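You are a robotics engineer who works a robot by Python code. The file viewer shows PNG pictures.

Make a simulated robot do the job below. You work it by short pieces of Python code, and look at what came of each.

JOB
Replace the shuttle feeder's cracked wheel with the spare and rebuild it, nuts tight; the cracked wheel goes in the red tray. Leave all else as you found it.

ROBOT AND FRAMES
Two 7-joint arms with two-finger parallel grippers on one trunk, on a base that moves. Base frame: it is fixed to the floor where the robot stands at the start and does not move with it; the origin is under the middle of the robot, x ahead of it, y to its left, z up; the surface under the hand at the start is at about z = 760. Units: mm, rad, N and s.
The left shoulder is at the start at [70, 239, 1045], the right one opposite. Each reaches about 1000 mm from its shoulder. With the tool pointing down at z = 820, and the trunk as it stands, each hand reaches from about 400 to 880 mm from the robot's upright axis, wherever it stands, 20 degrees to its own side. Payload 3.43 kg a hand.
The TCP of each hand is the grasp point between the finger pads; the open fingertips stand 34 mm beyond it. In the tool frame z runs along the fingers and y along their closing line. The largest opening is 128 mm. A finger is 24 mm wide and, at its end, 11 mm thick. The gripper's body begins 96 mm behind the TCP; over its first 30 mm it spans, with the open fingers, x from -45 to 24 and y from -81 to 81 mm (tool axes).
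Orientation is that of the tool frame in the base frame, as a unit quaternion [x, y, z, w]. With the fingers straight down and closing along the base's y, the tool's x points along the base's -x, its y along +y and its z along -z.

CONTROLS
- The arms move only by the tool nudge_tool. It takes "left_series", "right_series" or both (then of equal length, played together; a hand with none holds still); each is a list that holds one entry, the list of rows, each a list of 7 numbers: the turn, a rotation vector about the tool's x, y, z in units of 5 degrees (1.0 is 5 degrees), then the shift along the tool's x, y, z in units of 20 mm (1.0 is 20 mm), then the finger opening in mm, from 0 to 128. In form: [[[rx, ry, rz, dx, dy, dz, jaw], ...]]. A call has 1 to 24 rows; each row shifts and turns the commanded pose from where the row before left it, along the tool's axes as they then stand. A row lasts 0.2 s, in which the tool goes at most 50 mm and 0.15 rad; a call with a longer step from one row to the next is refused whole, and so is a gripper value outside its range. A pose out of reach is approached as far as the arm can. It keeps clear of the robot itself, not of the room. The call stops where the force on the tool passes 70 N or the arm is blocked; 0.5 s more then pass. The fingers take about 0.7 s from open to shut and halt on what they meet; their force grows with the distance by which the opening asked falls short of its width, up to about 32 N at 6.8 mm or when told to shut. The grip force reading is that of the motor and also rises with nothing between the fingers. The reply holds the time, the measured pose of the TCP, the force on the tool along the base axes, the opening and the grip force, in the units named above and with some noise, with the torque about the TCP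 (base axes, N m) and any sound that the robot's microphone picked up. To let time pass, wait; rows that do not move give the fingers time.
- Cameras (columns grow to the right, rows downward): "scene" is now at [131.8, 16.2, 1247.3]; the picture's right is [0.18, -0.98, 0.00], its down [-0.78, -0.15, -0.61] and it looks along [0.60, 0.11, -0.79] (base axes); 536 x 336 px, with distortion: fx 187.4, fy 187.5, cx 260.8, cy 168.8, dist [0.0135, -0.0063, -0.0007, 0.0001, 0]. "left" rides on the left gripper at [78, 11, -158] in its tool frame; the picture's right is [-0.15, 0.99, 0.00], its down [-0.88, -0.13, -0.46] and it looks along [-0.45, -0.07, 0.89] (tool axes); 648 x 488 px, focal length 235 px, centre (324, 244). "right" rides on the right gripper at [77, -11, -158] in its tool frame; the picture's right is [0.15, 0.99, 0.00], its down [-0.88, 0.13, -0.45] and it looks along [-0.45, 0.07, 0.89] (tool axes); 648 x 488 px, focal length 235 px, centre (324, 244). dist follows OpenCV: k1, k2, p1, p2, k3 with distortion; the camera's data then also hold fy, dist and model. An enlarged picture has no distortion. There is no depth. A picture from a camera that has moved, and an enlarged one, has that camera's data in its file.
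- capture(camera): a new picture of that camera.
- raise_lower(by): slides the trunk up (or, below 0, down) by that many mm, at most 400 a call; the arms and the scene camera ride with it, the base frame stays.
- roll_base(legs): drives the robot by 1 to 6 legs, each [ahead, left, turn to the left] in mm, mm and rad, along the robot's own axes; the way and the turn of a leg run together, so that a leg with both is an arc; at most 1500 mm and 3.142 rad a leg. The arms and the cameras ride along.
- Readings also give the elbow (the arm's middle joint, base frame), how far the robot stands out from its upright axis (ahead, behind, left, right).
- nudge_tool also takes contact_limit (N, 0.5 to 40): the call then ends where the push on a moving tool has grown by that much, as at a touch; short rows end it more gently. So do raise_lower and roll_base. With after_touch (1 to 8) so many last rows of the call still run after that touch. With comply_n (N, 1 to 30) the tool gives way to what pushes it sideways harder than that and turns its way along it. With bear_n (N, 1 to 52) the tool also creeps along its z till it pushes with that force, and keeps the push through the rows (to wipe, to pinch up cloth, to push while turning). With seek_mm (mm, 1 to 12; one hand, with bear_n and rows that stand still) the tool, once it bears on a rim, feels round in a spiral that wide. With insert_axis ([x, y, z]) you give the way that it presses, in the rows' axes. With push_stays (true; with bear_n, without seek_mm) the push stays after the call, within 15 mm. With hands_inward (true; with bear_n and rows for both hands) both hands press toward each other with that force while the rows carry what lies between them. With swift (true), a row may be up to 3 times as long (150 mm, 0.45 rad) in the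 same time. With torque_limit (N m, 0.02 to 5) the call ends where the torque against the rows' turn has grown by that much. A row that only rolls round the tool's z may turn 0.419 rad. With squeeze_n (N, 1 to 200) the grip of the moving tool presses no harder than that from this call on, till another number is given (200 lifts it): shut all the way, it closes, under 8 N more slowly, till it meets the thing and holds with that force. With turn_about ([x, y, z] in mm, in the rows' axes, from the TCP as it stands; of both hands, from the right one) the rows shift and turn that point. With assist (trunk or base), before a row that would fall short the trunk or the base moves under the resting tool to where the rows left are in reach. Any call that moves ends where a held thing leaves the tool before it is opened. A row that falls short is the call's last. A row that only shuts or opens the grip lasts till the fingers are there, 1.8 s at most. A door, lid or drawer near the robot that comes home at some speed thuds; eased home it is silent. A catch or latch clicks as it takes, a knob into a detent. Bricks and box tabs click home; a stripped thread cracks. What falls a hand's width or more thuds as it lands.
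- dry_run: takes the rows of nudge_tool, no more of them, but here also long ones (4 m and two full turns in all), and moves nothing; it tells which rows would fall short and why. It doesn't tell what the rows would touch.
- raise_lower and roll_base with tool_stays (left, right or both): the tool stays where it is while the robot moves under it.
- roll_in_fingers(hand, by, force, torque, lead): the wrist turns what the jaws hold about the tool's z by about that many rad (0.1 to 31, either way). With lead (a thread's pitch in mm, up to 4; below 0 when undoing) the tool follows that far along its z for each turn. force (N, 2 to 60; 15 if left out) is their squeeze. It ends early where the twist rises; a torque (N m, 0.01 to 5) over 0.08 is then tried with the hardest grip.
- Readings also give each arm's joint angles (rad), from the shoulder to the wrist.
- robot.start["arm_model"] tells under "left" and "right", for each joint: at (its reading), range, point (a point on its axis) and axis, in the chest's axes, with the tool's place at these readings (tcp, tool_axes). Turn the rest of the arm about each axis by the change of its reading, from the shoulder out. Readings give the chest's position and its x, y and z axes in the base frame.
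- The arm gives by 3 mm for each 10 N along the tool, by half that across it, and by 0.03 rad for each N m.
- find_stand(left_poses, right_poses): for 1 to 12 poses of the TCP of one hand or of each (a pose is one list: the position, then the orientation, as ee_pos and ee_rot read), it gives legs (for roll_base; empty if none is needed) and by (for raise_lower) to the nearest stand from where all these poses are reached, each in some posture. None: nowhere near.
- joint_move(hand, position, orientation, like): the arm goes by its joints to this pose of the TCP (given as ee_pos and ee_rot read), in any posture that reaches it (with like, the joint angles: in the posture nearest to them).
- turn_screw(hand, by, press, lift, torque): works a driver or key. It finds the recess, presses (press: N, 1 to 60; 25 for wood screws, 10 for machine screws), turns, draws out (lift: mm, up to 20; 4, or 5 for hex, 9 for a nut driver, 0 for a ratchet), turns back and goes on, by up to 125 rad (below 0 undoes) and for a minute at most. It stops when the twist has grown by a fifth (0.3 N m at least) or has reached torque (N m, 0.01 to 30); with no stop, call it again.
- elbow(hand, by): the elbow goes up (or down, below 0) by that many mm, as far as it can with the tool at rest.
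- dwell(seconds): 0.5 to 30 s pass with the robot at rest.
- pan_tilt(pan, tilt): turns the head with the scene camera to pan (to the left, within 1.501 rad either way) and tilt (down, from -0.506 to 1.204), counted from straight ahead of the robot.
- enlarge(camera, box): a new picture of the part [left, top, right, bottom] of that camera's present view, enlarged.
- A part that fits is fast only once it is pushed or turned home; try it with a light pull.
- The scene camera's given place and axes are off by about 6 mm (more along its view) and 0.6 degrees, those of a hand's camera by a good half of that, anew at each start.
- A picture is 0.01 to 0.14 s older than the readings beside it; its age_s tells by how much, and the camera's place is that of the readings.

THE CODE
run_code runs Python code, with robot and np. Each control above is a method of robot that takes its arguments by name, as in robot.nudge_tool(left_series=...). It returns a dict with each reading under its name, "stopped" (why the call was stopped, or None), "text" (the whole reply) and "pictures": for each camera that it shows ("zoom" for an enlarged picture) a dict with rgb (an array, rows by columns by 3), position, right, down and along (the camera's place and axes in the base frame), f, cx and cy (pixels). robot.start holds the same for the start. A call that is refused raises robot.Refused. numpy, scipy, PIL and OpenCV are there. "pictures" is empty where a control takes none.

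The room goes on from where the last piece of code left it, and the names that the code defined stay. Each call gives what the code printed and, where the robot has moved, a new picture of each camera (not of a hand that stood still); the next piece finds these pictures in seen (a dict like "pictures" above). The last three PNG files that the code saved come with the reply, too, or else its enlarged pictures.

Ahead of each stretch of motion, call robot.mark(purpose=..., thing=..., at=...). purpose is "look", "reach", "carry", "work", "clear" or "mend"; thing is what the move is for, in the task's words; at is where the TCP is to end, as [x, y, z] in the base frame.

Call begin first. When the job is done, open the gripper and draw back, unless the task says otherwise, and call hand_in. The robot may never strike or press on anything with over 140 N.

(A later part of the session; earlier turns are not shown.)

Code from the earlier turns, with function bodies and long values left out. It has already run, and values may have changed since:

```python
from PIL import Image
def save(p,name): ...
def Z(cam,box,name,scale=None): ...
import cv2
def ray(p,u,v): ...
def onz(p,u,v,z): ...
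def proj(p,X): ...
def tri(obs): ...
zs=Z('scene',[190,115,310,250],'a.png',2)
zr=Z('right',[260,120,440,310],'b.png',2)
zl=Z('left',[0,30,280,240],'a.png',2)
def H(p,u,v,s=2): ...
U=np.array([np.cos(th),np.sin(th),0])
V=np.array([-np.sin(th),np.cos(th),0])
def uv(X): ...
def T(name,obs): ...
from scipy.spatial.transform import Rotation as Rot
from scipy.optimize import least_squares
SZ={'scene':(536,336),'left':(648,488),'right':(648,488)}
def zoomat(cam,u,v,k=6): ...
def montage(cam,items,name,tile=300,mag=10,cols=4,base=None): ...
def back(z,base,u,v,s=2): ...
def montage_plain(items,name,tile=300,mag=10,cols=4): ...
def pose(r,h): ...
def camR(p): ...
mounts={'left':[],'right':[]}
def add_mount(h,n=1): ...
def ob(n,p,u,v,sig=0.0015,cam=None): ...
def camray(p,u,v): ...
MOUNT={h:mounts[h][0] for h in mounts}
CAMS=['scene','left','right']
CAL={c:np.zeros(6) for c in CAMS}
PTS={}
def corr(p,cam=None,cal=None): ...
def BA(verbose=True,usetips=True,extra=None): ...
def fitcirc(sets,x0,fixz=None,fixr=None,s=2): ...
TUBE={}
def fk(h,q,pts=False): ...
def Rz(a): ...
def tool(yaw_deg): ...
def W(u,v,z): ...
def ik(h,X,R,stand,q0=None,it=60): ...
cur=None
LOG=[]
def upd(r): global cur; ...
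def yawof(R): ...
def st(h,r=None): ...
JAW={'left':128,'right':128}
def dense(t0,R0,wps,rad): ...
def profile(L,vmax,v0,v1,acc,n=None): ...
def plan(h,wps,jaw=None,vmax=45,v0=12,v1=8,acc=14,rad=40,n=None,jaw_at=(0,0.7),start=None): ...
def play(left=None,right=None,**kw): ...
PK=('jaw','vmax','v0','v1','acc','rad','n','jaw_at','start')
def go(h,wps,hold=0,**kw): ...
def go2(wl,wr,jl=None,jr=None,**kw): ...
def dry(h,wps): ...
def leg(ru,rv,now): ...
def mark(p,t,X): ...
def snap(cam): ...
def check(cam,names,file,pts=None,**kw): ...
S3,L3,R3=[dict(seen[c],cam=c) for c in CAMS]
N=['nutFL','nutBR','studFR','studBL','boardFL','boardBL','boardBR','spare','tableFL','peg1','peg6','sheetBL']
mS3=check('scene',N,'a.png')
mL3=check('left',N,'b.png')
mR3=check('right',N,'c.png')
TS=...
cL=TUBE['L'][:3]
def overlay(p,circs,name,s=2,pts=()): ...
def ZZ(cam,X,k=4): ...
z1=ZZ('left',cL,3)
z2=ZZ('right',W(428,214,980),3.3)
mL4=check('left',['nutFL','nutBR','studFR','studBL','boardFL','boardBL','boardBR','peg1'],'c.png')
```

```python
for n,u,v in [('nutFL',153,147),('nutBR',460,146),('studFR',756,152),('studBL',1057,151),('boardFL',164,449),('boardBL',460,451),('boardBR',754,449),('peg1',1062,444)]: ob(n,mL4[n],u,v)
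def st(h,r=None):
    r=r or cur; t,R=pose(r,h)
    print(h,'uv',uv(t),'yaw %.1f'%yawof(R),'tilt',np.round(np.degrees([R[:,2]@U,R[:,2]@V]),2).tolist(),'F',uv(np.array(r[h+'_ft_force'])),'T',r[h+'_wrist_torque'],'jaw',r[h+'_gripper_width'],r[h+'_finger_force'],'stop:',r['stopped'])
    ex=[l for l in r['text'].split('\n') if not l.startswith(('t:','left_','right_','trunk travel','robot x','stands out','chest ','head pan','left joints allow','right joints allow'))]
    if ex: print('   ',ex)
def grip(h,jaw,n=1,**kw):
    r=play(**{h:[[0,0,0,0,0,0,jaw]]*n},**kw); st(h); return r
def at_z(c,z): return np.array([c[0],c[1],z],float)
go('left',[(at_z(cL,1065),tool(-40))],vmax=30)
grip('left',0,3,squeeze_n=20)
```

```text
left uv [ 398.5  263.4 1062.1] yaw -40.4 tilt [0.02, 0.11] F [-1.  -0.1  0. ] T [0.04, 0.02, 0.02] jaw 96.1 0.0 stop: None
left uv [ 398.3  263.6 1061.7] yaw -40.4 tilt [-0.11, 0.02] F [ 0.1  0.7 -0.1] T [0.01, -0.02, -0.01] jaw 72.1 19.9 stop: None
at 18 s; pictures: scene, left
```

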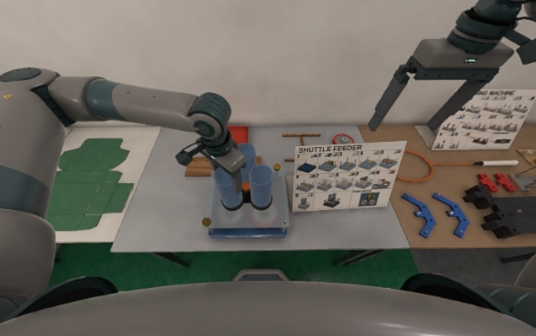

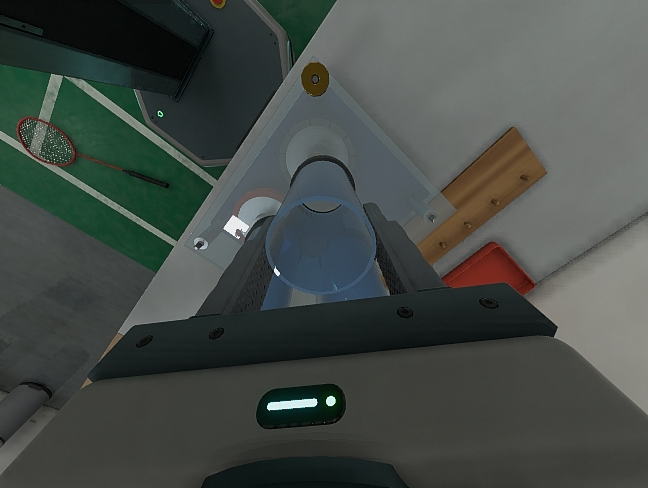

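```python
for m in mounts['left']: print(np.round(m[0],2).tolist(),np.round(Rot.from_matrix(m[1]).as_rotvec(),4).tolist())
for l in LOG: print(l['t'],uv(np.array(l['left_ee_pos'])),uv(np.array(l['chest position'])),l['left_joint angles'])
for i in range(4):
    b=snap('left'); print(uv(b['position']),np.round(b['along'],4).tolist())
z1=ZZ('left',cL,3); overlay(z1,[TUBE[n] for n in TUBE],'a.png')
mL5=check('left',['nutFL','studFR','studBL','boardFL','boardBL','peg1'],'c.png')
```

```text
[79.14, 12.52, -158.47] [-0.3502, -0.4046, 1.6804]
[77.45, 11.39, -158.65] [-0.3517, -0.4044, 1.6844]
11.2 [ 533.4  564.8 1285.1] [ -23.7  167.  1349.7] [1.625, 1.019, -1.164, 1.768, 1.695, -2.007, 0.78]
14.8 [ 398.2  267.8 1139.2] [ -23.1  166.9 1350.9] [1.614, 0.557, -1.539, 2.311, 1.627, -1.588, 1.059]
16.3 [ 398.5  263.4 1062.1] [ -23.3  167.4 1349. ] [1.497, 0.543, -1.646, 2.295, 1.445, -1.532, 1.056]
17.9 [ 398.3  263.6 1061.7] [ -23.2  167.2 1349. ] [1.496, 0.545, -1.644, 2.295, 1.449, -1.531, 1.052]
[ 346.3  322.9 1220.6] [0.1516, -0.4258, -0.892]
[ 346.3  322.9 1220.6] [0.1516, -0.4258, -0.892]
[ 346.3  322.9 1220.6] [0.1516, -0.4258, -0.892]
[ 346.3  322.9 1220.6] [0.1516, -0.4258, -0.892]
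at 18 s; pictures: a.png, c.png
```

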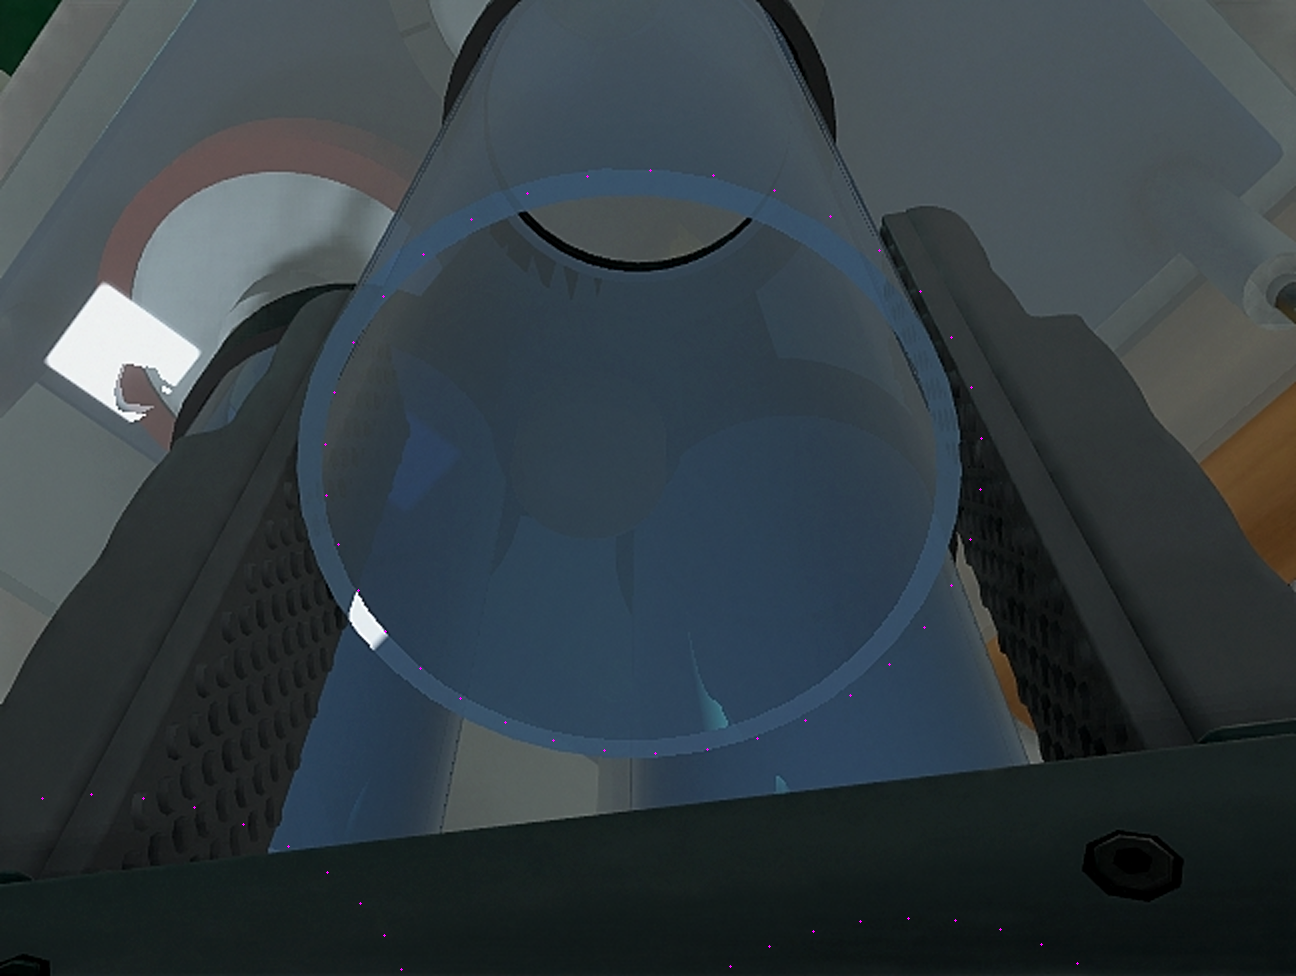

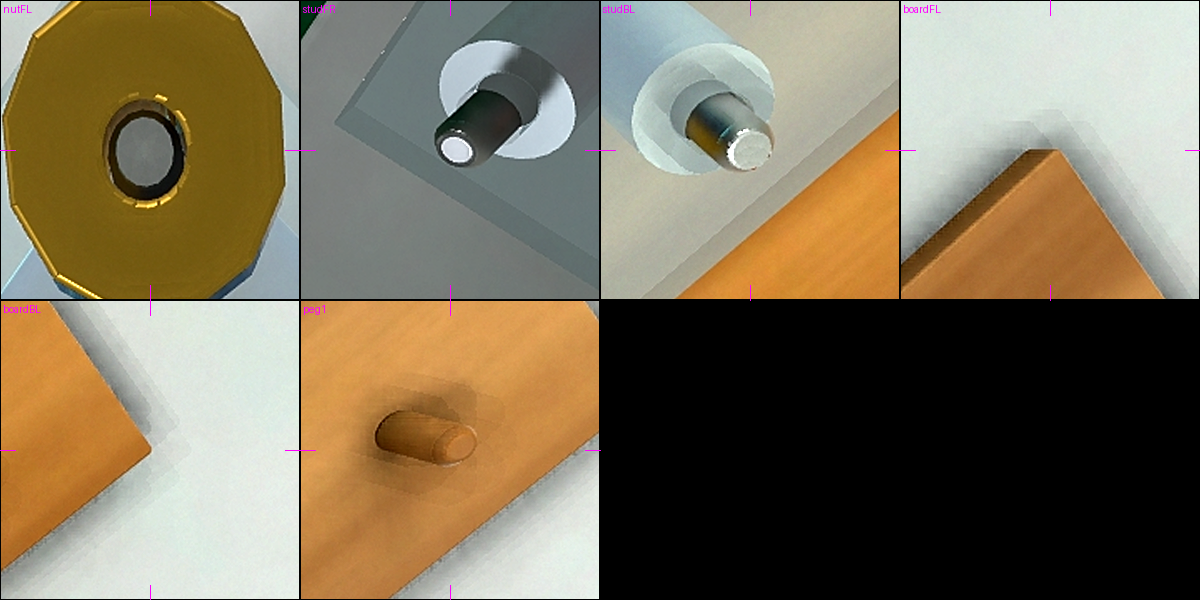

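```python
for n,u,v in [('nutFL',144,151),('studFR',456,151),('studBL',748,151),('boardFL',1059,150),('boardBL',152,450),('peg1',459,444)]: ob(n,mL5[n],u,v)
def z_for(p,pts,c,r,s=2,z0=920):
    rays=[ray(*H(corr(p),u,v,s)) for u,v in pts]
    q=least_squares(lambda x:[np.linalg.norm((o+d*(x[0]-o[2])/d[2])[:2]-c[:2])-r for o,d in rays],[z0]); return q.x[0],np.round(q.fun,1)
print('tube bottom inner',z_for(z2,[(500,290),(470,365),(380,421)],TUBE['R'],33))
print('ring outer bottom',z_for(z2,[(270,345),(300,258),(360,208)],TUBE['R'],41.5))
print('ring top inner',z_for(z2,[(318,355),(350,282),(420,225)],TUBE['R'],37))
GR={'tubeL':pose(cur,'left')}
t,R=pose(cur,'left')
mark('carry','left tube',W(550,680,905))
go('left',[(t+[0,0,32],None)],vmax=10,v0=5,v1=8,contact_limit=14)
```

```text
tube bottom inner (np.float64(908.301555399988), array([ 0.4, -0.3, -0. ]))
ring outer bottom (np.float64(909.67355172432), array([-1.2,  0.8,  0.4]))
ring top inner (np.float64(933.1062705409669), array([ 0.2, -0.2,  0.1]))
left uv [ 397.9  263.5 1095.7] yaw -40.4 tilt [-0.11, 0.02] F [-0.3 -0.8 -1.6] T [0.01, 0.01, -0.01] jaw 72.1 20.1 stop: None
at 20 s; pictures: scene, left
```

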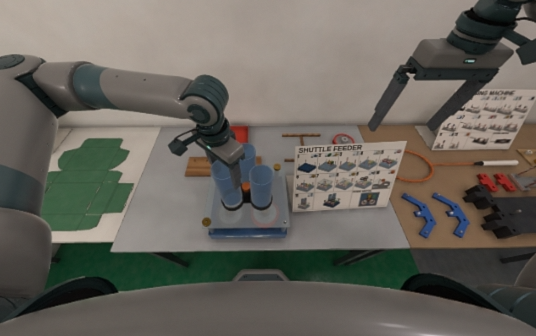

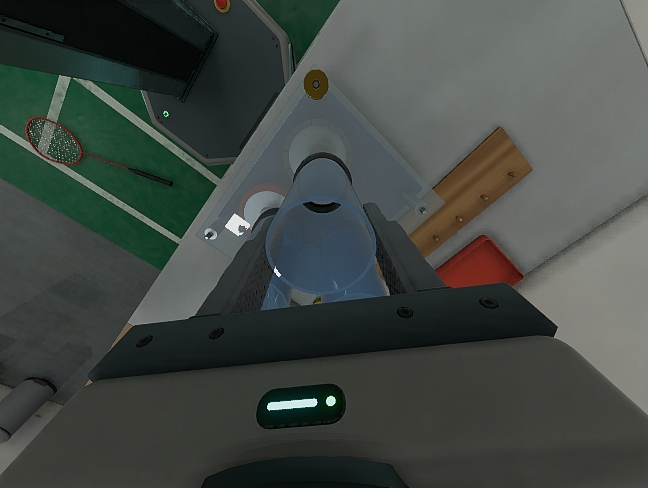

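```python
t,R=pose(cur,'left')
PARK={'L':W(540,680,0),'B':W(435,680,0),'R':W(330,680,0)}
go('left',[(t+[0,0,25],None),(W(430,430,1115),tool(-25)),(at_z(PARK['L'],1040),tool(0)),(at_z(PARK['L'],926),None)],rad=[15,60,50])
go('left',[(at_z(PARK['L'],898),tool(0))],vmax=3,v0=3,v1=3,contact_limit=3)
```

```text
left uv [538.2 678.4 927.2] yaw 0.1 tilt [-0.23, -0.04] F [-0.4 -0.4 -1.2] T [0.03, 0.01, -0.02] jaw 72.1 20.5 stop: None
left uv [540.9 680.9 906.7] yaw 0.2 tilt [0.0, 0.0] F [-0.  -0.2 -1.1] T [0.04, 0.01, -0.01] jaw 72.1 20.0 stop: stopped in row 9 (left hand): the force on the tool changed by as much as was asked; the commanded pose now lies on the row's line, as far along as the tool got
    ["stopped in row 9 (left hand): the force on the tool changed by as much as was asked; the commanded pose now lies on the row's line, as far along as the tool got"]
at 26 s; pictures: scene, left
```

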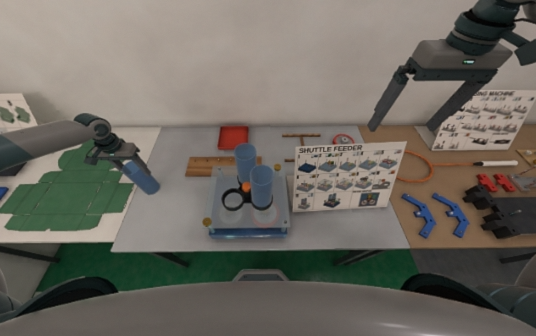

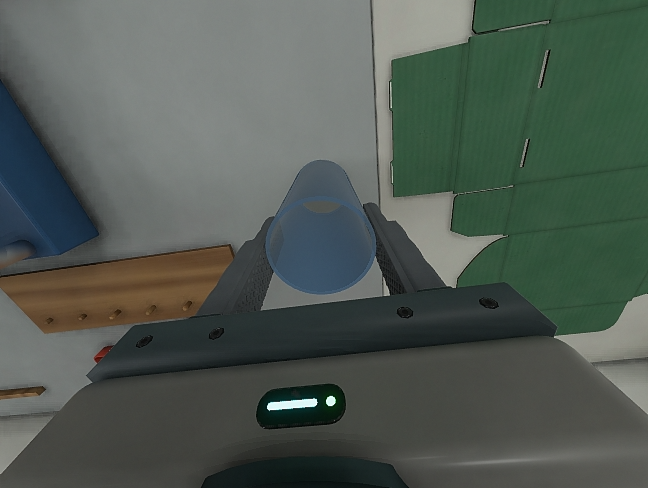

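```python
CMD={'left':(W(541.5,681.3,906.7),pose(cur,'left')[1]),'right':(W(430,-170,1270),tool(0))}
def blend(h,a):
    t,R=pose(cur,h); c,Q=CMD[h]
    CMD[h]=(c+a*(t-c),Q@Rot.from_rotvec(a*Rot.from_matrix(Q.T@R).as_rotvec()).as_matrix())
def integ(c,rows):
    t,R=c; out=[(t,R)]
    for w in rows:
        t=t+R@np.array(w[3:6])*20; R=R@Rot.from_rotvec(np.array(w[:3])*np.radians(5)).as_matrix(); out.append((t,R))
    return out
def play(left=None,right=None,leak=0.25,**kw):
    n=len(left or right); k=int(np.ceil(n/24)); m=int(np.ceil(n/k))
    for i in range(0,n,m):
        a={h:rows[i:i+m] for h,rows in (('left',left),('right',right)) if rows}
        r=upd(robot.nudge_tool(**{h+'_series':[a[h]] for h in a},**kw))
        for h in a:
            JAW[h]=a[h][-1][6]; path=integ(CMD[h],a[h])
            if r['stopped'] or any(q in kw for q in ('bear_n','comply_n','turn_about','after_touch')):
                t,R=pose(r,h)
                if any(q in kw for q in ('bear_n','comply_n','turn_about','after_touch')): CMD[h]=(t,R)
                else:
                    best=None
                    for (p0,Q0),(p1,Q1) in zip(path[:-1],path[1:]):
                        d=p1-p0; w=np.clip((t-p0)@d/max(d@d,1e-9),0,1); x=p0+w*d
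                        if best is None or np.linalg.norm(x-t)<best[0]: best=(np.linalg.norm(x-t),x,Q0)
                    CMD[h]=(best[1],best[2] if np.linalg.norm(Rot.from_matrix(best[2].T@R).as_rotvec())<0.015 else R)
            else:
                CMD[h]=path[-1]
                if i+m>=n and np.linalg.norm(r[h+'_ft_force'])<4: blend(h,leak)
        if r['stopped']: break
    return r
def go(h,wps,hold=0,pre=None,**kw):
    if pre is not None: JAW[h]=pre[-1]
    rows=plan(h,wps,start=CMD[h],**{k:v for k,v in kw.items() if k in PK}); rows+=[[0,0,0,0,0,0,rows[-1][6]]]*hold
    if pre is not None: rows=[[0,0,0,0,0,0,j] for j in pre]+rows
    r=play(**{h:rows},**{k:v for k,v in kw.items() if k not in PK}); st(h); print('    aim err',uv(pose(cur,h)[0]-wps[-1][0])); return r
def go2(wl,wr,jl=None,jr=None,kl={},kr={},**kw):
    n=max(len(plan('left',wl,start=CMD['left'],**kl)),len(plan('right',wr,start=CMD['right'],**kr)))
    r=play(left=plan('left',wl,jaw=jl,n=n,start=CMD['left'],**kl),right=plan('right',wr,jaw=jr,n=n,start=CMD['right'],**kr),**kw); st('left'); st('right'); return r
PK_POSE={'L':pose(cur,'left')}
cB=TUBE['B'][:3]
mark('clear','left tube',at_z(PARK['L'],985))
grip('left',96)
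mark('reach','back tube',at_z(cB,1062))
go('left',[(at_z(CMD['left'][0],1000),None),(W(500,420,1140),None),(at_z(cB,1150),tool(0)),(at_z(cB,1062),None)],rad=[30,60,25])
```

```text
left uv [541.6 682.5 904.6] yaw 0.2 tilt [-0.11, -0.02] F [ 0.4  0.6 -0.3] T [0.01, -0.02, 0.03] jaw 95.8 0.1 stop: None
left uv [ 488.   215.2 1061.5] yaw 0.2 tilt [-0.11, -0.02] F [-0.4  0.   0.1] T [0.01, 0.01, 0.03] jaw 95.8 0.1 stop: None
    aim err [-0.4  1.6 -0.5]
at 32 s; pictures: scene, left
```

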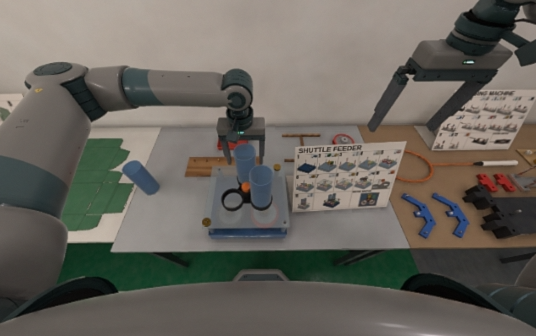

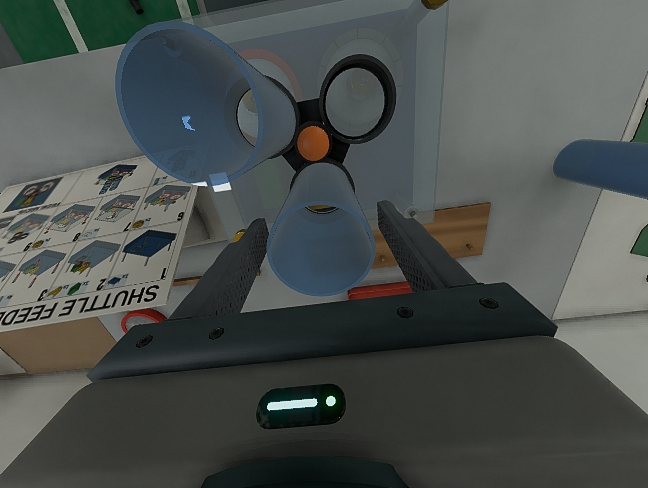

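```python
zc1=ZZ('left',W(415,240,940),4); overlay(zc1,[],'a.png')
zc2=ZZ('scene',W(420,230,940),6); overlay(zc2,[],'b.png')
grip('left',0,2,squeeze_n=20)
GR['tubeB']=pose(cur,'left')
mark('carry','back tube',at_z(PARK['B'],906))
c=CMD['left'][0]
go('left',[(c+[0,0,62],None),(W(465,430,1122),None),(at_z(PARK['B'],1040),tool(0)),(at_z(PARK['B'],916),None)],rad=[20,60,50],v0=6,acc=10)
go('left',[(at_z(PARK['B'],898),tool(0))],vmax=3,v0=3,v1=3,contact_limit=3)
```

```text
left uv [ 487.3  217.4 1063.6] yaw 0.2 tilt [0.0, 0.0] F [-0.3  0.1 -0.2] T [-0.01, -0.04, -0.02] jaw 72.1 19.3 stop: None
left uv [434.8 679.6 913.8] yaw 0.2 tilt [-0.11, -0.02] F [ 0.8 -0.3 -0.7] T [-0.02, 0.02, 0.01] jaw 72.1 18.9 stop: None
    aim err [-0.2 -0.4 -2.2]
left uv [436.1 681.8 907.5] yaw 0.2 tilt [-0.11, -0.02] F [ 0.1  0.9 -0.9] T [-0.04, -0.02, -0.02] jaw 72.1 19.2 stop: stopped in row 5 (left hand): the force on the tool changed by as much as was asked; the commanded pose now lies on the row's line, as far along as the tool got
    ["stopped in row 5 (left hand): the force on the tool changed by as much as was asked; the commanded pose now lies on the row's line, as far along as the tool got"]
    aim err [1.1 1.8 9.5]
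at 40 s; pictures: scene, left, a.png, b.png
```

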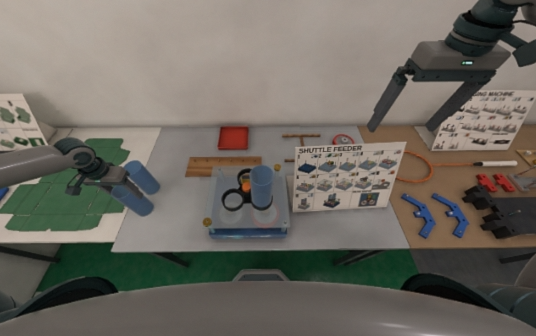

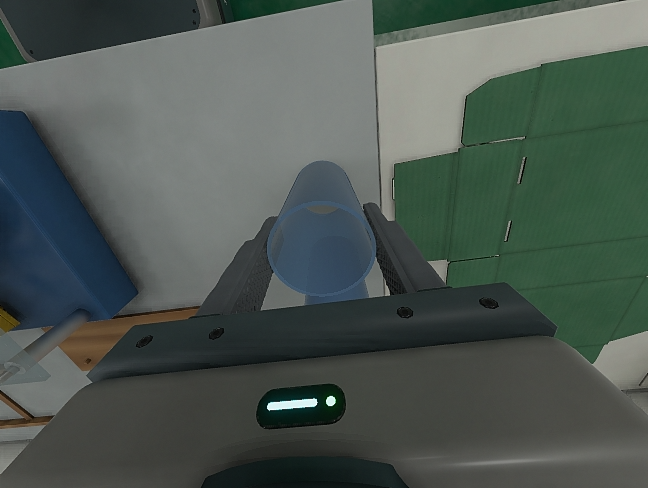

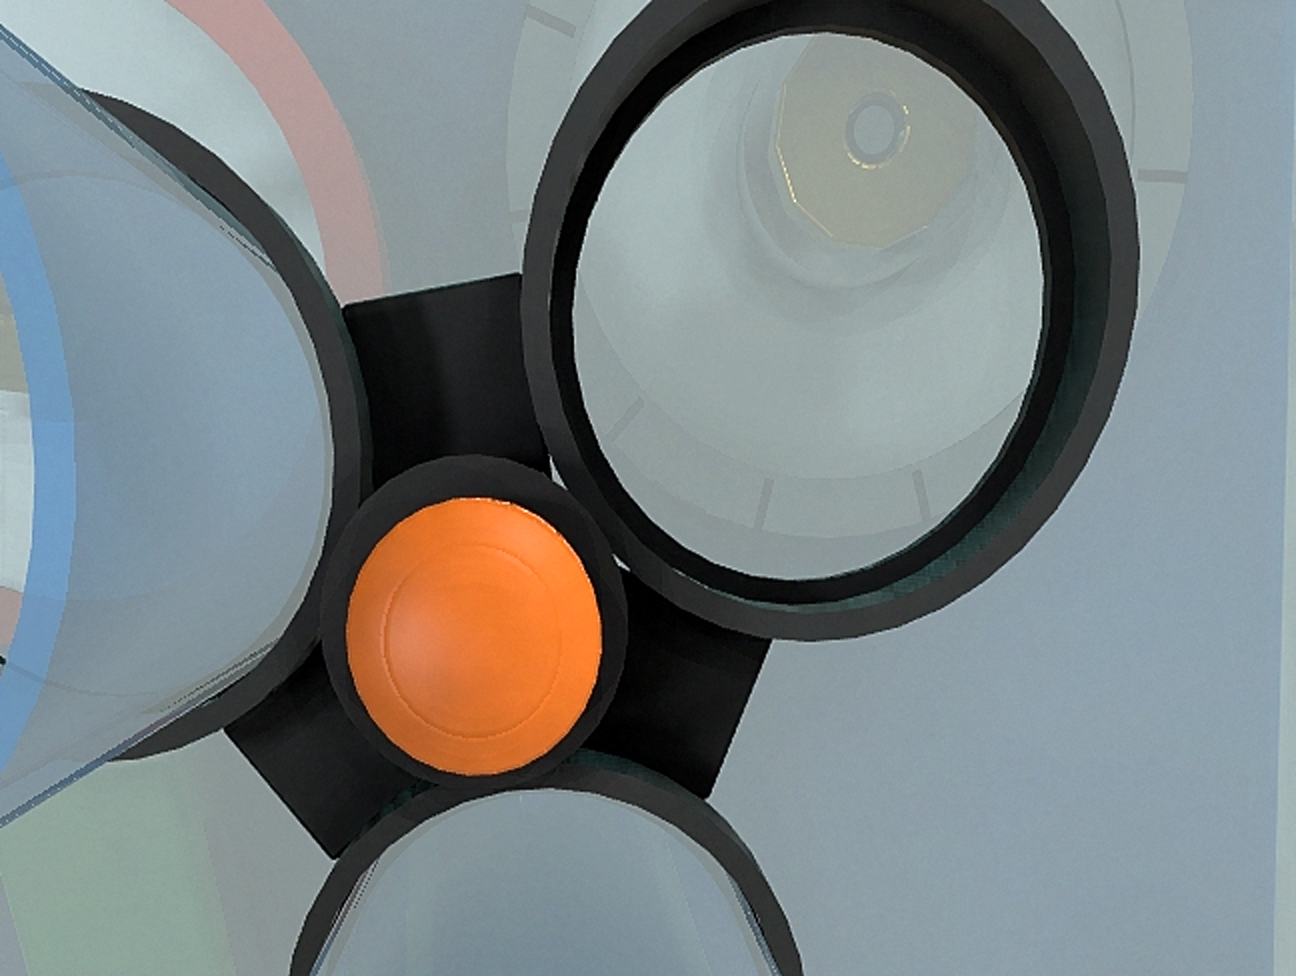

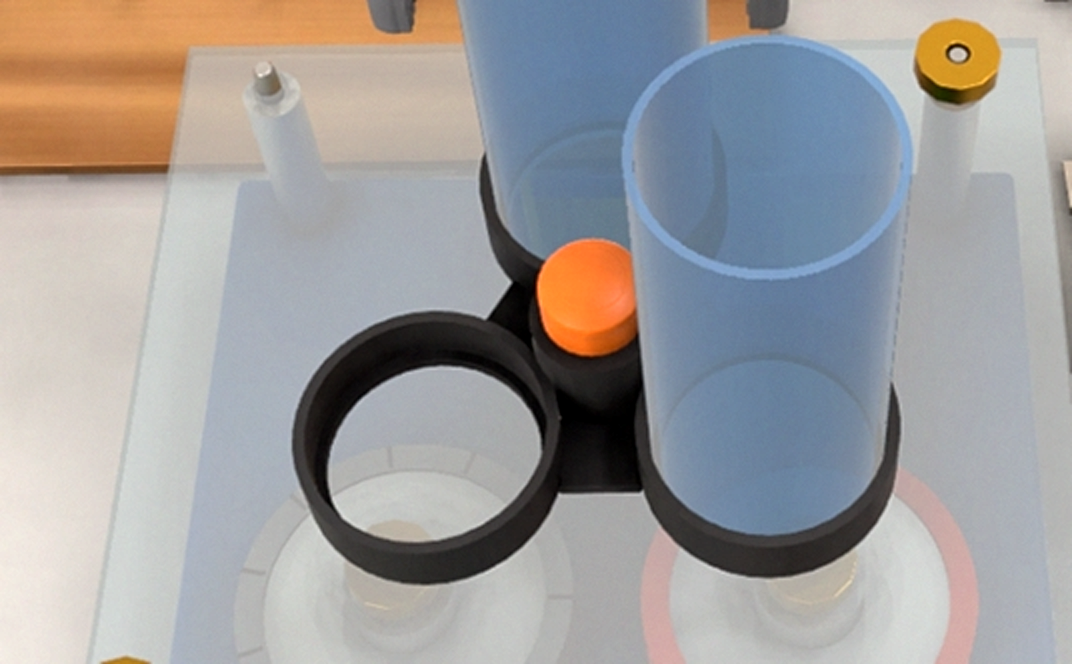

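```python
def logmount(h):
    p=snap(h); t,R=pose(cur,h); mounts[h].append((R.T@(p['position']-t),R.T@camR(p))); return p
_st=st
def st(h,r=None):
    _st(h,r); logmount(h); print('    mount',mounts[h][-1][0],'chest',uv(np.array(cur['chest position'])))
PK_POSE['B']=pose(cur,'left')
cR=TUBE['R'][:3]
mark('clear','back tube',at_z(PARK['B'],985))
grip('left',96)
mark('reach','right tube',at_z(cR,1062))
go('left',[(at_z(CMD['left'][0],1000),None),(W(415,400,1135),None),(at_z(cR,1150),tool(0)),(at_z(cR,1062),None)],rad=[30,60,25])
grip('left',0,2,squeeze_n=20)
GR['tubeR']=pose(cur,'left')
```

```text
left uv [436.  681.7 907.3] yaw 0.2 tilt [-0.11, -0.02] F [-0.3  0.2  0.6] T [0.02, 0.01, -0.01] jaw 96.0 0.1 stop: None
    mount [  79.1   10.  -160.4] chest [ -23.7  169.3 1352. ]
left uv [ 397.2  161.8 1060.4] yaw -0.4 tilt [0.27, -0.18] F [-0.3  0.5  0.6] T [0.0, 0.01, 0.02] jaw 96.0 0.1 stop: None
    mount [  78.6   11.9 -158.9] chest [ -24.3  166.5 1346.7]
    aim err [-0.6 -0.4 -1.6]
left uv [ 395.7  162.  1060.5] yaw -0.4 tilt [0.11, 0.02] F [ 0.5 -0.5  1.5] T [-0.02, -0.04, -0.01] jaw 72.0 18.9 stop: None
    mount [  78.2   11.8 -158.8] chest [ -24.5  166.5 1346.7]
at 48 s; pictures: scene, left
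```

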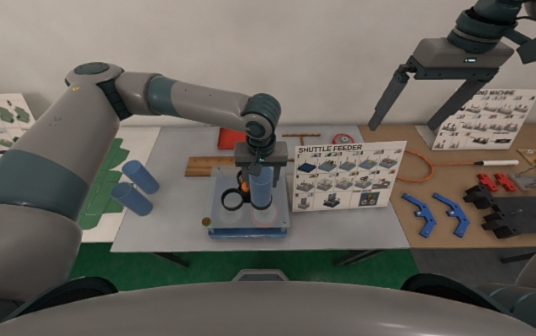

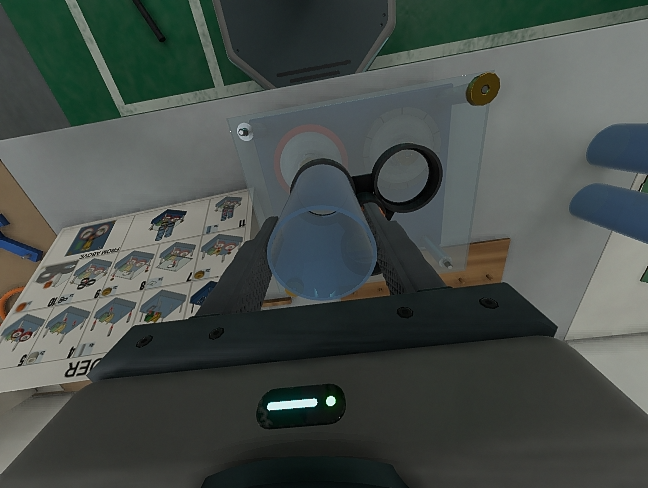

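```python
capx,e=fitcirc([(zc1,[(346,632),(602,640),(474,497),(474,776)]),(zc2,[(537,290),(592,238),(588,336)])],np.array([477,40,960,15.])); print('cap',capx,uv(capx[:3]),e)
hub,e=fitcirc([(zc1,[(322,620),(627,625),(474,454),(474,788)]),(zc2,[(531,322),(590,374),(550,360)])],np.array([477,40,950,18.])); print('hub',hub,uv(hub[:3]),e)
ringL,e=fitcirc([(zc1,[(522,290),(1138,255),(810,641),(600,545),(1050,550)]),(zc2,[(293,440),(430,311),(560,425),(420,556)])],np.array([468,99,933,42.])); print('ringL outer top',ringL,uv(ringL[:3]),e)
x,e=fitcirc([(zc1,[(550,300),(1108,260),(810,612)]),(zc2,[(304,440),(430,322),(420,542)])],np.array([468,99,933,38.]),fixz=ringL[2]); print('ringL inner top',x,uv(x[:3]),e)
assert capx[2]<975
mark('carry','right tube',at_z(PARK['R'],906))
c=CMD['left'][0]
go('left',[(c+[0,0,85],None),(W(375,420,1140),None),(at_z(PARK['R'],1050),tool(0)),(at_z(PARK['R'],915),None)],rad=[20,60,50],v0=6,acc=10)
go('left',[(at_z(PARK['R'],896),tool(0))],vmax=3,v0=3,v1=3,contact_limit=3)
```

```text
cap [477.5  40.2 959.7  16.4] [428.7 214.1 959.7] 0.7223391335747245
hub [476.5  39.9 943.8  20.4] [427.9 213.5 943.8] 0.8686289248926116
ringL outer top [468.5  99.8 926.2  41.1] [398.2 266.2 926.2] 2.264162937829518
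ringL inner top [468.2  99.8 926.2  36.8] [398.  266.1 926.2] 0.8265333240664106
left uv [ 385.   304.9 1141.7] yaw -0.6 tilt [0.0, 0.0] F [-1.  -1.5  0.9] T [0.11, -0.02, 0.03] jaw 33.5 0.2 stop: stopped in row 9 (left hand): the held thing left the tool; the commanded pose is now the measured one
    ['stopped in row 9 (left hand): the held thing left the tool; the commanded pose is now the measured one']
    mount [  76.7    6.4 -160.9] chest [ -23.8  167.3 1347.2]
    aim err [  55.  -375.1  226.7]
left uv [330.9 676.8 897.3] yaw -0.5 tilt [0.11, -0.56] F [-0.5 -0.4  0.4] T [0.01, -0.03, -0.03] jaw 0.0 16.9 stop: None
    mount [  79.2   12.  -160.5] chest [ -24.8  168.1 1345.8]
    aim err [ 0.9 -3.2  1.3]
at 84 s; pictures: scene, left
```

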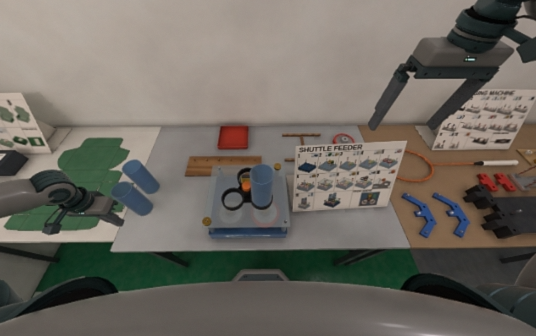

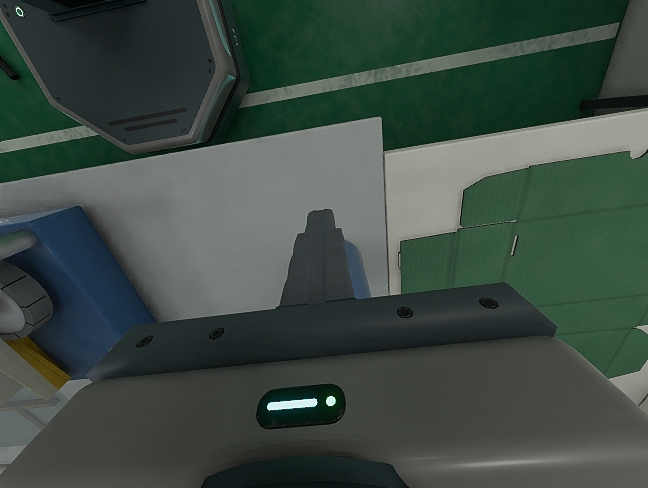

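```python
class Halt(Exception): pass
_go=go
def go(h,wps,ok=False,**kw):
    r=_go(h,wps,**kw)
    if r['stopped'] and not (ok and 'force on the tool changed' in r['stopped'] or ok and 'torque' in r['stopped']): raise Halt(r['stopped'])
    return r
print(LOG[-2]['text'])
z2=ZZ('right',W(428,214,980),3.3); overlay(z2,[TUBE['R'],capx,ringL,hub],'a.png')
z3=ZZ('scene',W(420,200,980),5); overlay(z3,[TUBE['R'],capx,ringL,hub],'b.png')
```

```text
t: 79.9
left_ee_pos: [547.1, 461.5, 929.4]
left_ee_rot: [0.193, 0.981, -0.005, 0.0]
left_ft_force: [-0.4, 0.0, 0.2]
left_wrist_torque: [-0.02, 0.02, -0.01]
left_gripper_width: 0.0
left_finger_force: 17.0
left_joint angles: [1.108, 1.485, -1.67, 2.211, 1.183, -1.147, 0.803]
left_elbow: [401.5, 730.5, 1309.9]
right_ee_pos: [336.1, -314.0, 1268.2]
right_ee_rot: [0.189, 0.982, 0.001, -0.001]
right_ft_force: [-0.7, -0.3, 0.5]
right_wrist_torque: [0.01, -0.02, -0.01]
right_gripper_width: 128.0
right_finger_force: 0.0
right_joint angles: [1.796, 1.105, -1.358, 2.159, 1.894, -1.854, 1.11]
right_elbow: [72.6, -504.2, 1397.1]
left joints allow a turn about the tool's z of: [3.84, -2.094]
trunk travel left (down, up): [-823.0, 117.0]
robot x, y, heading: [38.1, 168.5, -0.378]
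stands out: [510.0, 299.0, 738.0, 683.0]
chest position: [39.1, 166.4, 1346.7]
chest axes: [[0.9284, -0.3717, -0.0026], [0.3717, 0.9284, -0.0004], [0.0026, -0.0006, 1.0]]
head pan, tilt: [-0.002, 0.949]
at 84 s; pictures: a.png, b.png
```

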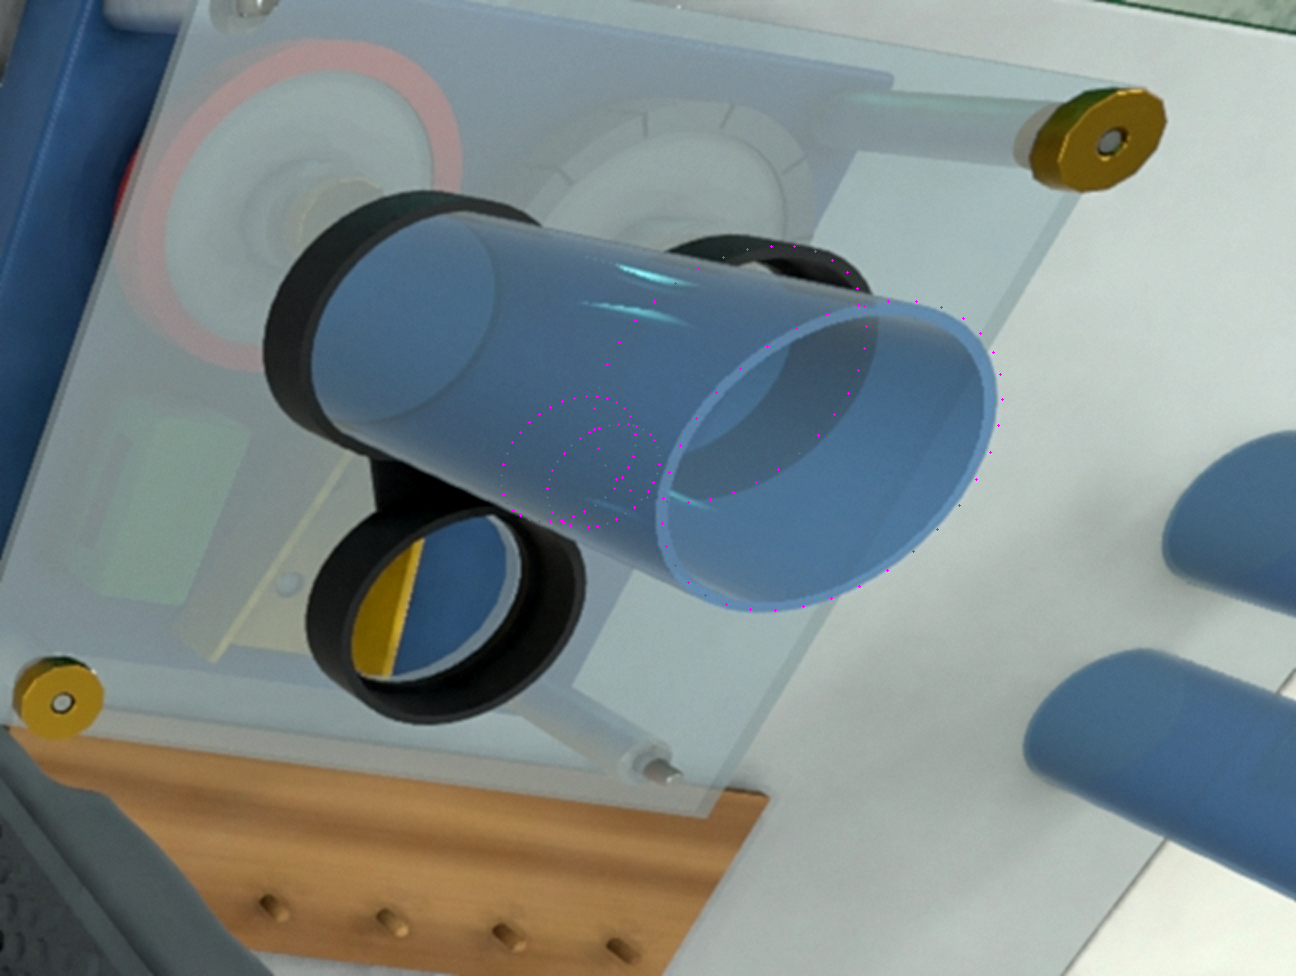

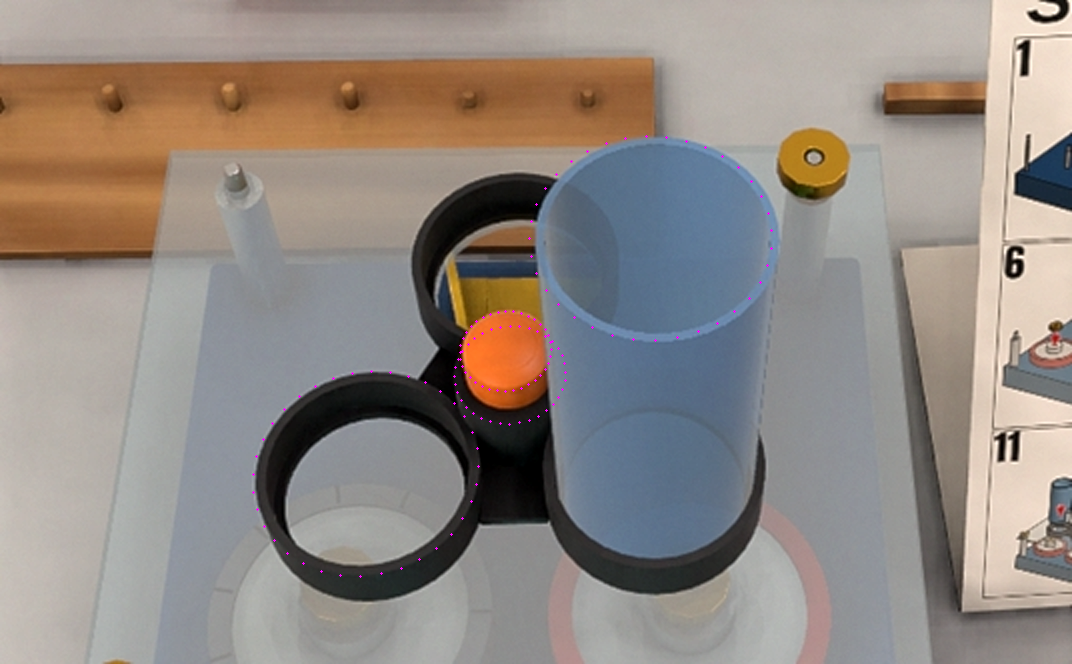

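```python
def setmount():
    for h in mounts:
        ms=[m for m in mounts[h] if np.linalg.norm(m[0]-[78,11 if h=='left' else -11,-158])<4]
        MOUNT[h]=(np.mean([m[0] for m in ms],0),Rot.from_matrix(np.array([m[1] for m in ms])).mean().as_matrix())
        print(h,len(ms),MOUNT[h][0])
logmount('right'); setmount(); BA(False)
for c in CAMS: print(c,np.round(np.degrees(CAL[c][:3]),2).tolist(),CAL[c][3:])
def toolof(p):
    """tool pose that goes with a hand picture's (uncorrected) camera data"""
    mt,mR=MOUNT[p['cam']]; R=camR(p)@mR.T; return np.array(p['position'])-R@mt,R
mark('mend','right tube',at_z(cR,1058))
c=CMD['left'][0]
go('left',[(c+[0,0,110],None),(W(370,420,1135),None),(at_z(cR,1150),tool(0)),(at_z(cR,1056),None)],rad=[40,60,25],jaw=96,jaw_at=(0.15,0.5))
z1=ZZ('left',cR,3); overlay(z1,[TUBE['R']],'a.png'); print(uv(toolof(z1)[0]))
```

```text
left 6 [  78.6   11.6 -159.3]
right 3 [  78.   -12.9 -159.3]
scene [-0.72, 0.09, 0.36] [ 3.8  4.8 -2.9]
left [0.16, -0.08, 0.03] [1.6 1.5 4.9]
right [-0.08, 0.1, 0.15] [ 2.5  0.7 -2.2]
left uv [ 391.7  161.1 1062.4] yaw -0.3 tilt [0.09, -0.45] F [-0.7  0.6 -0.7] T [-0.03, 0.0, 0.01] jaw 95.7 0.1 stop: None
    mount [  77.5   10.4 -159.3] chest [ -22.8  166.1 1347.1]
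    aim err [-6.1 -1.1  6.4]
[ 393.1  159.7 1062.6]
at 90 s; pictures: scene, left, a.png
```

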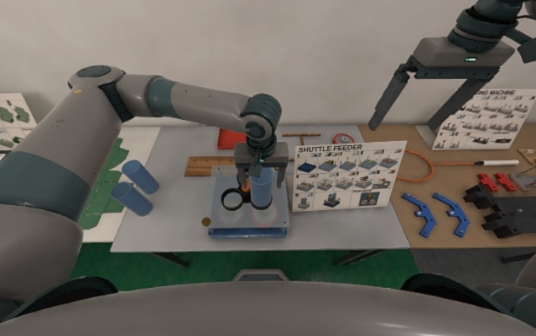

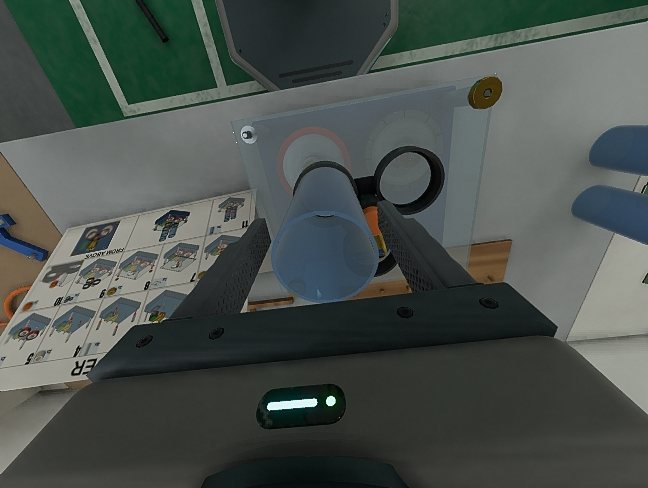

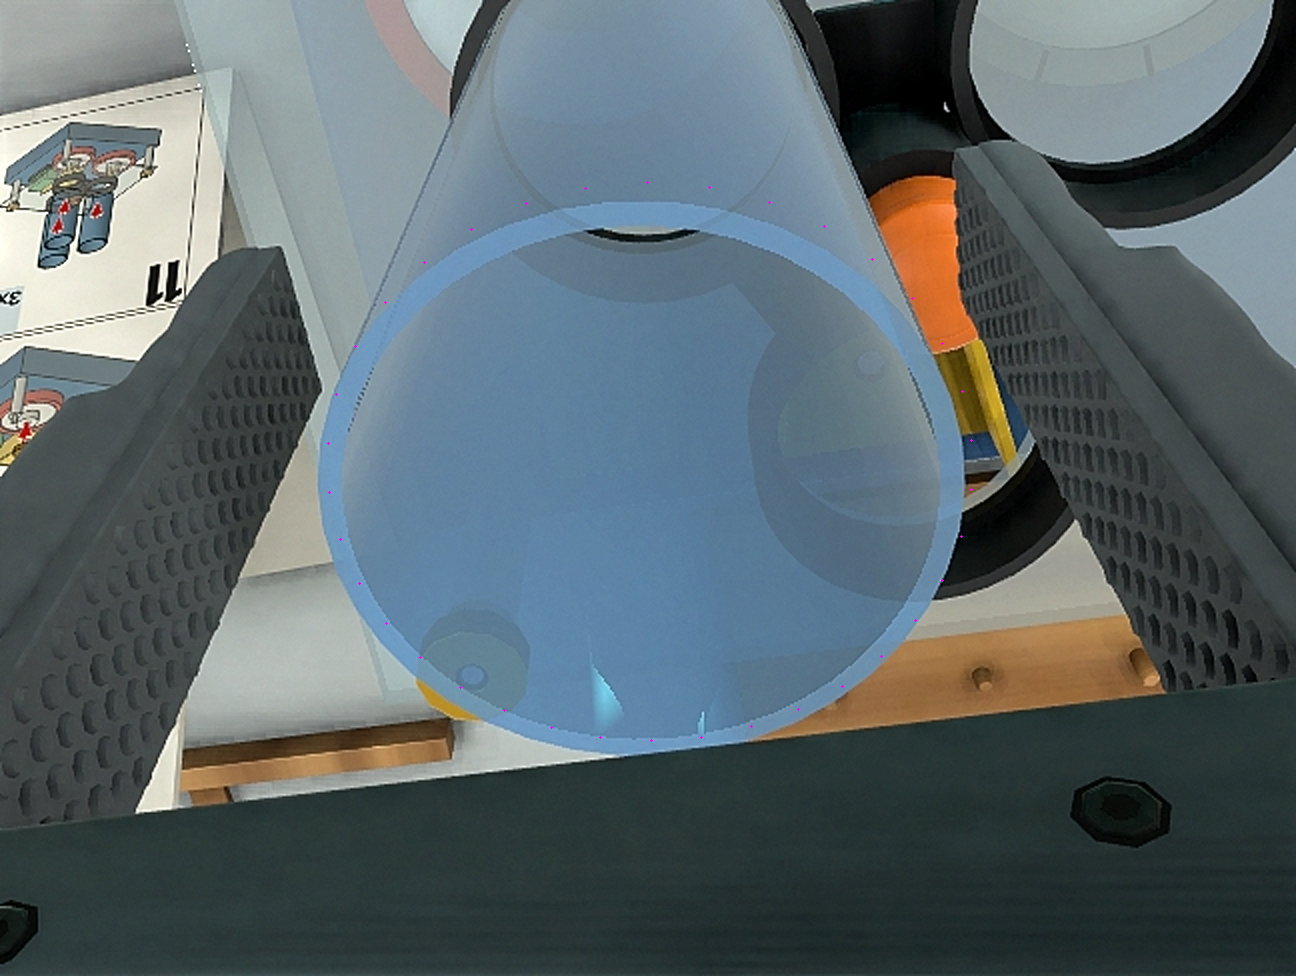

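```python
x,e=fitcirc([(z1,[(318,480),(965,480),(645,201),(640,755),(400,670),(870,290)])],TUBE['R'],fixr=36.0); print(x,uv(x[:3]),e)
tp,Rp=toolof(z1); d=x[:3]-tp; print('in tool',Rp.T@d)
blend('left',0.8)
go('left',[(at_z(CMD['left'][0]+d,1056),tool(0))],vmax=6,v0=6,v1=6,hold=1)
z1=ZZ('left',cR,3); overlay(z1,[x],'a.png'); tp,Rp=toolof(z1); print('in tool',Rp.T@(x[:3]-tp))
```

```text
[ 430.6    1.4 1083.2   36. ] [ 399.5  160.7 1083.2] 0.4341861280584496
in tool [ -6.5   0.9 -20.6]
left uv [ 399.   161.1 1056.7] yaw 0.1 tilt [0.2, 0.16] F [ 0.1 -0.7  0.2] T [-0.03, -0.01, -0.04] jaw 95.7 0.1 stop: None
    mount [  77.5   12.2 -159.6] chest [ -22.9  165.9 1347.1]
    aim err [ 0.  -1.1  0.7]
in tool [  0.6  -0.9 -26.1]
at 91 s; pictures: scene, left, a.png
```

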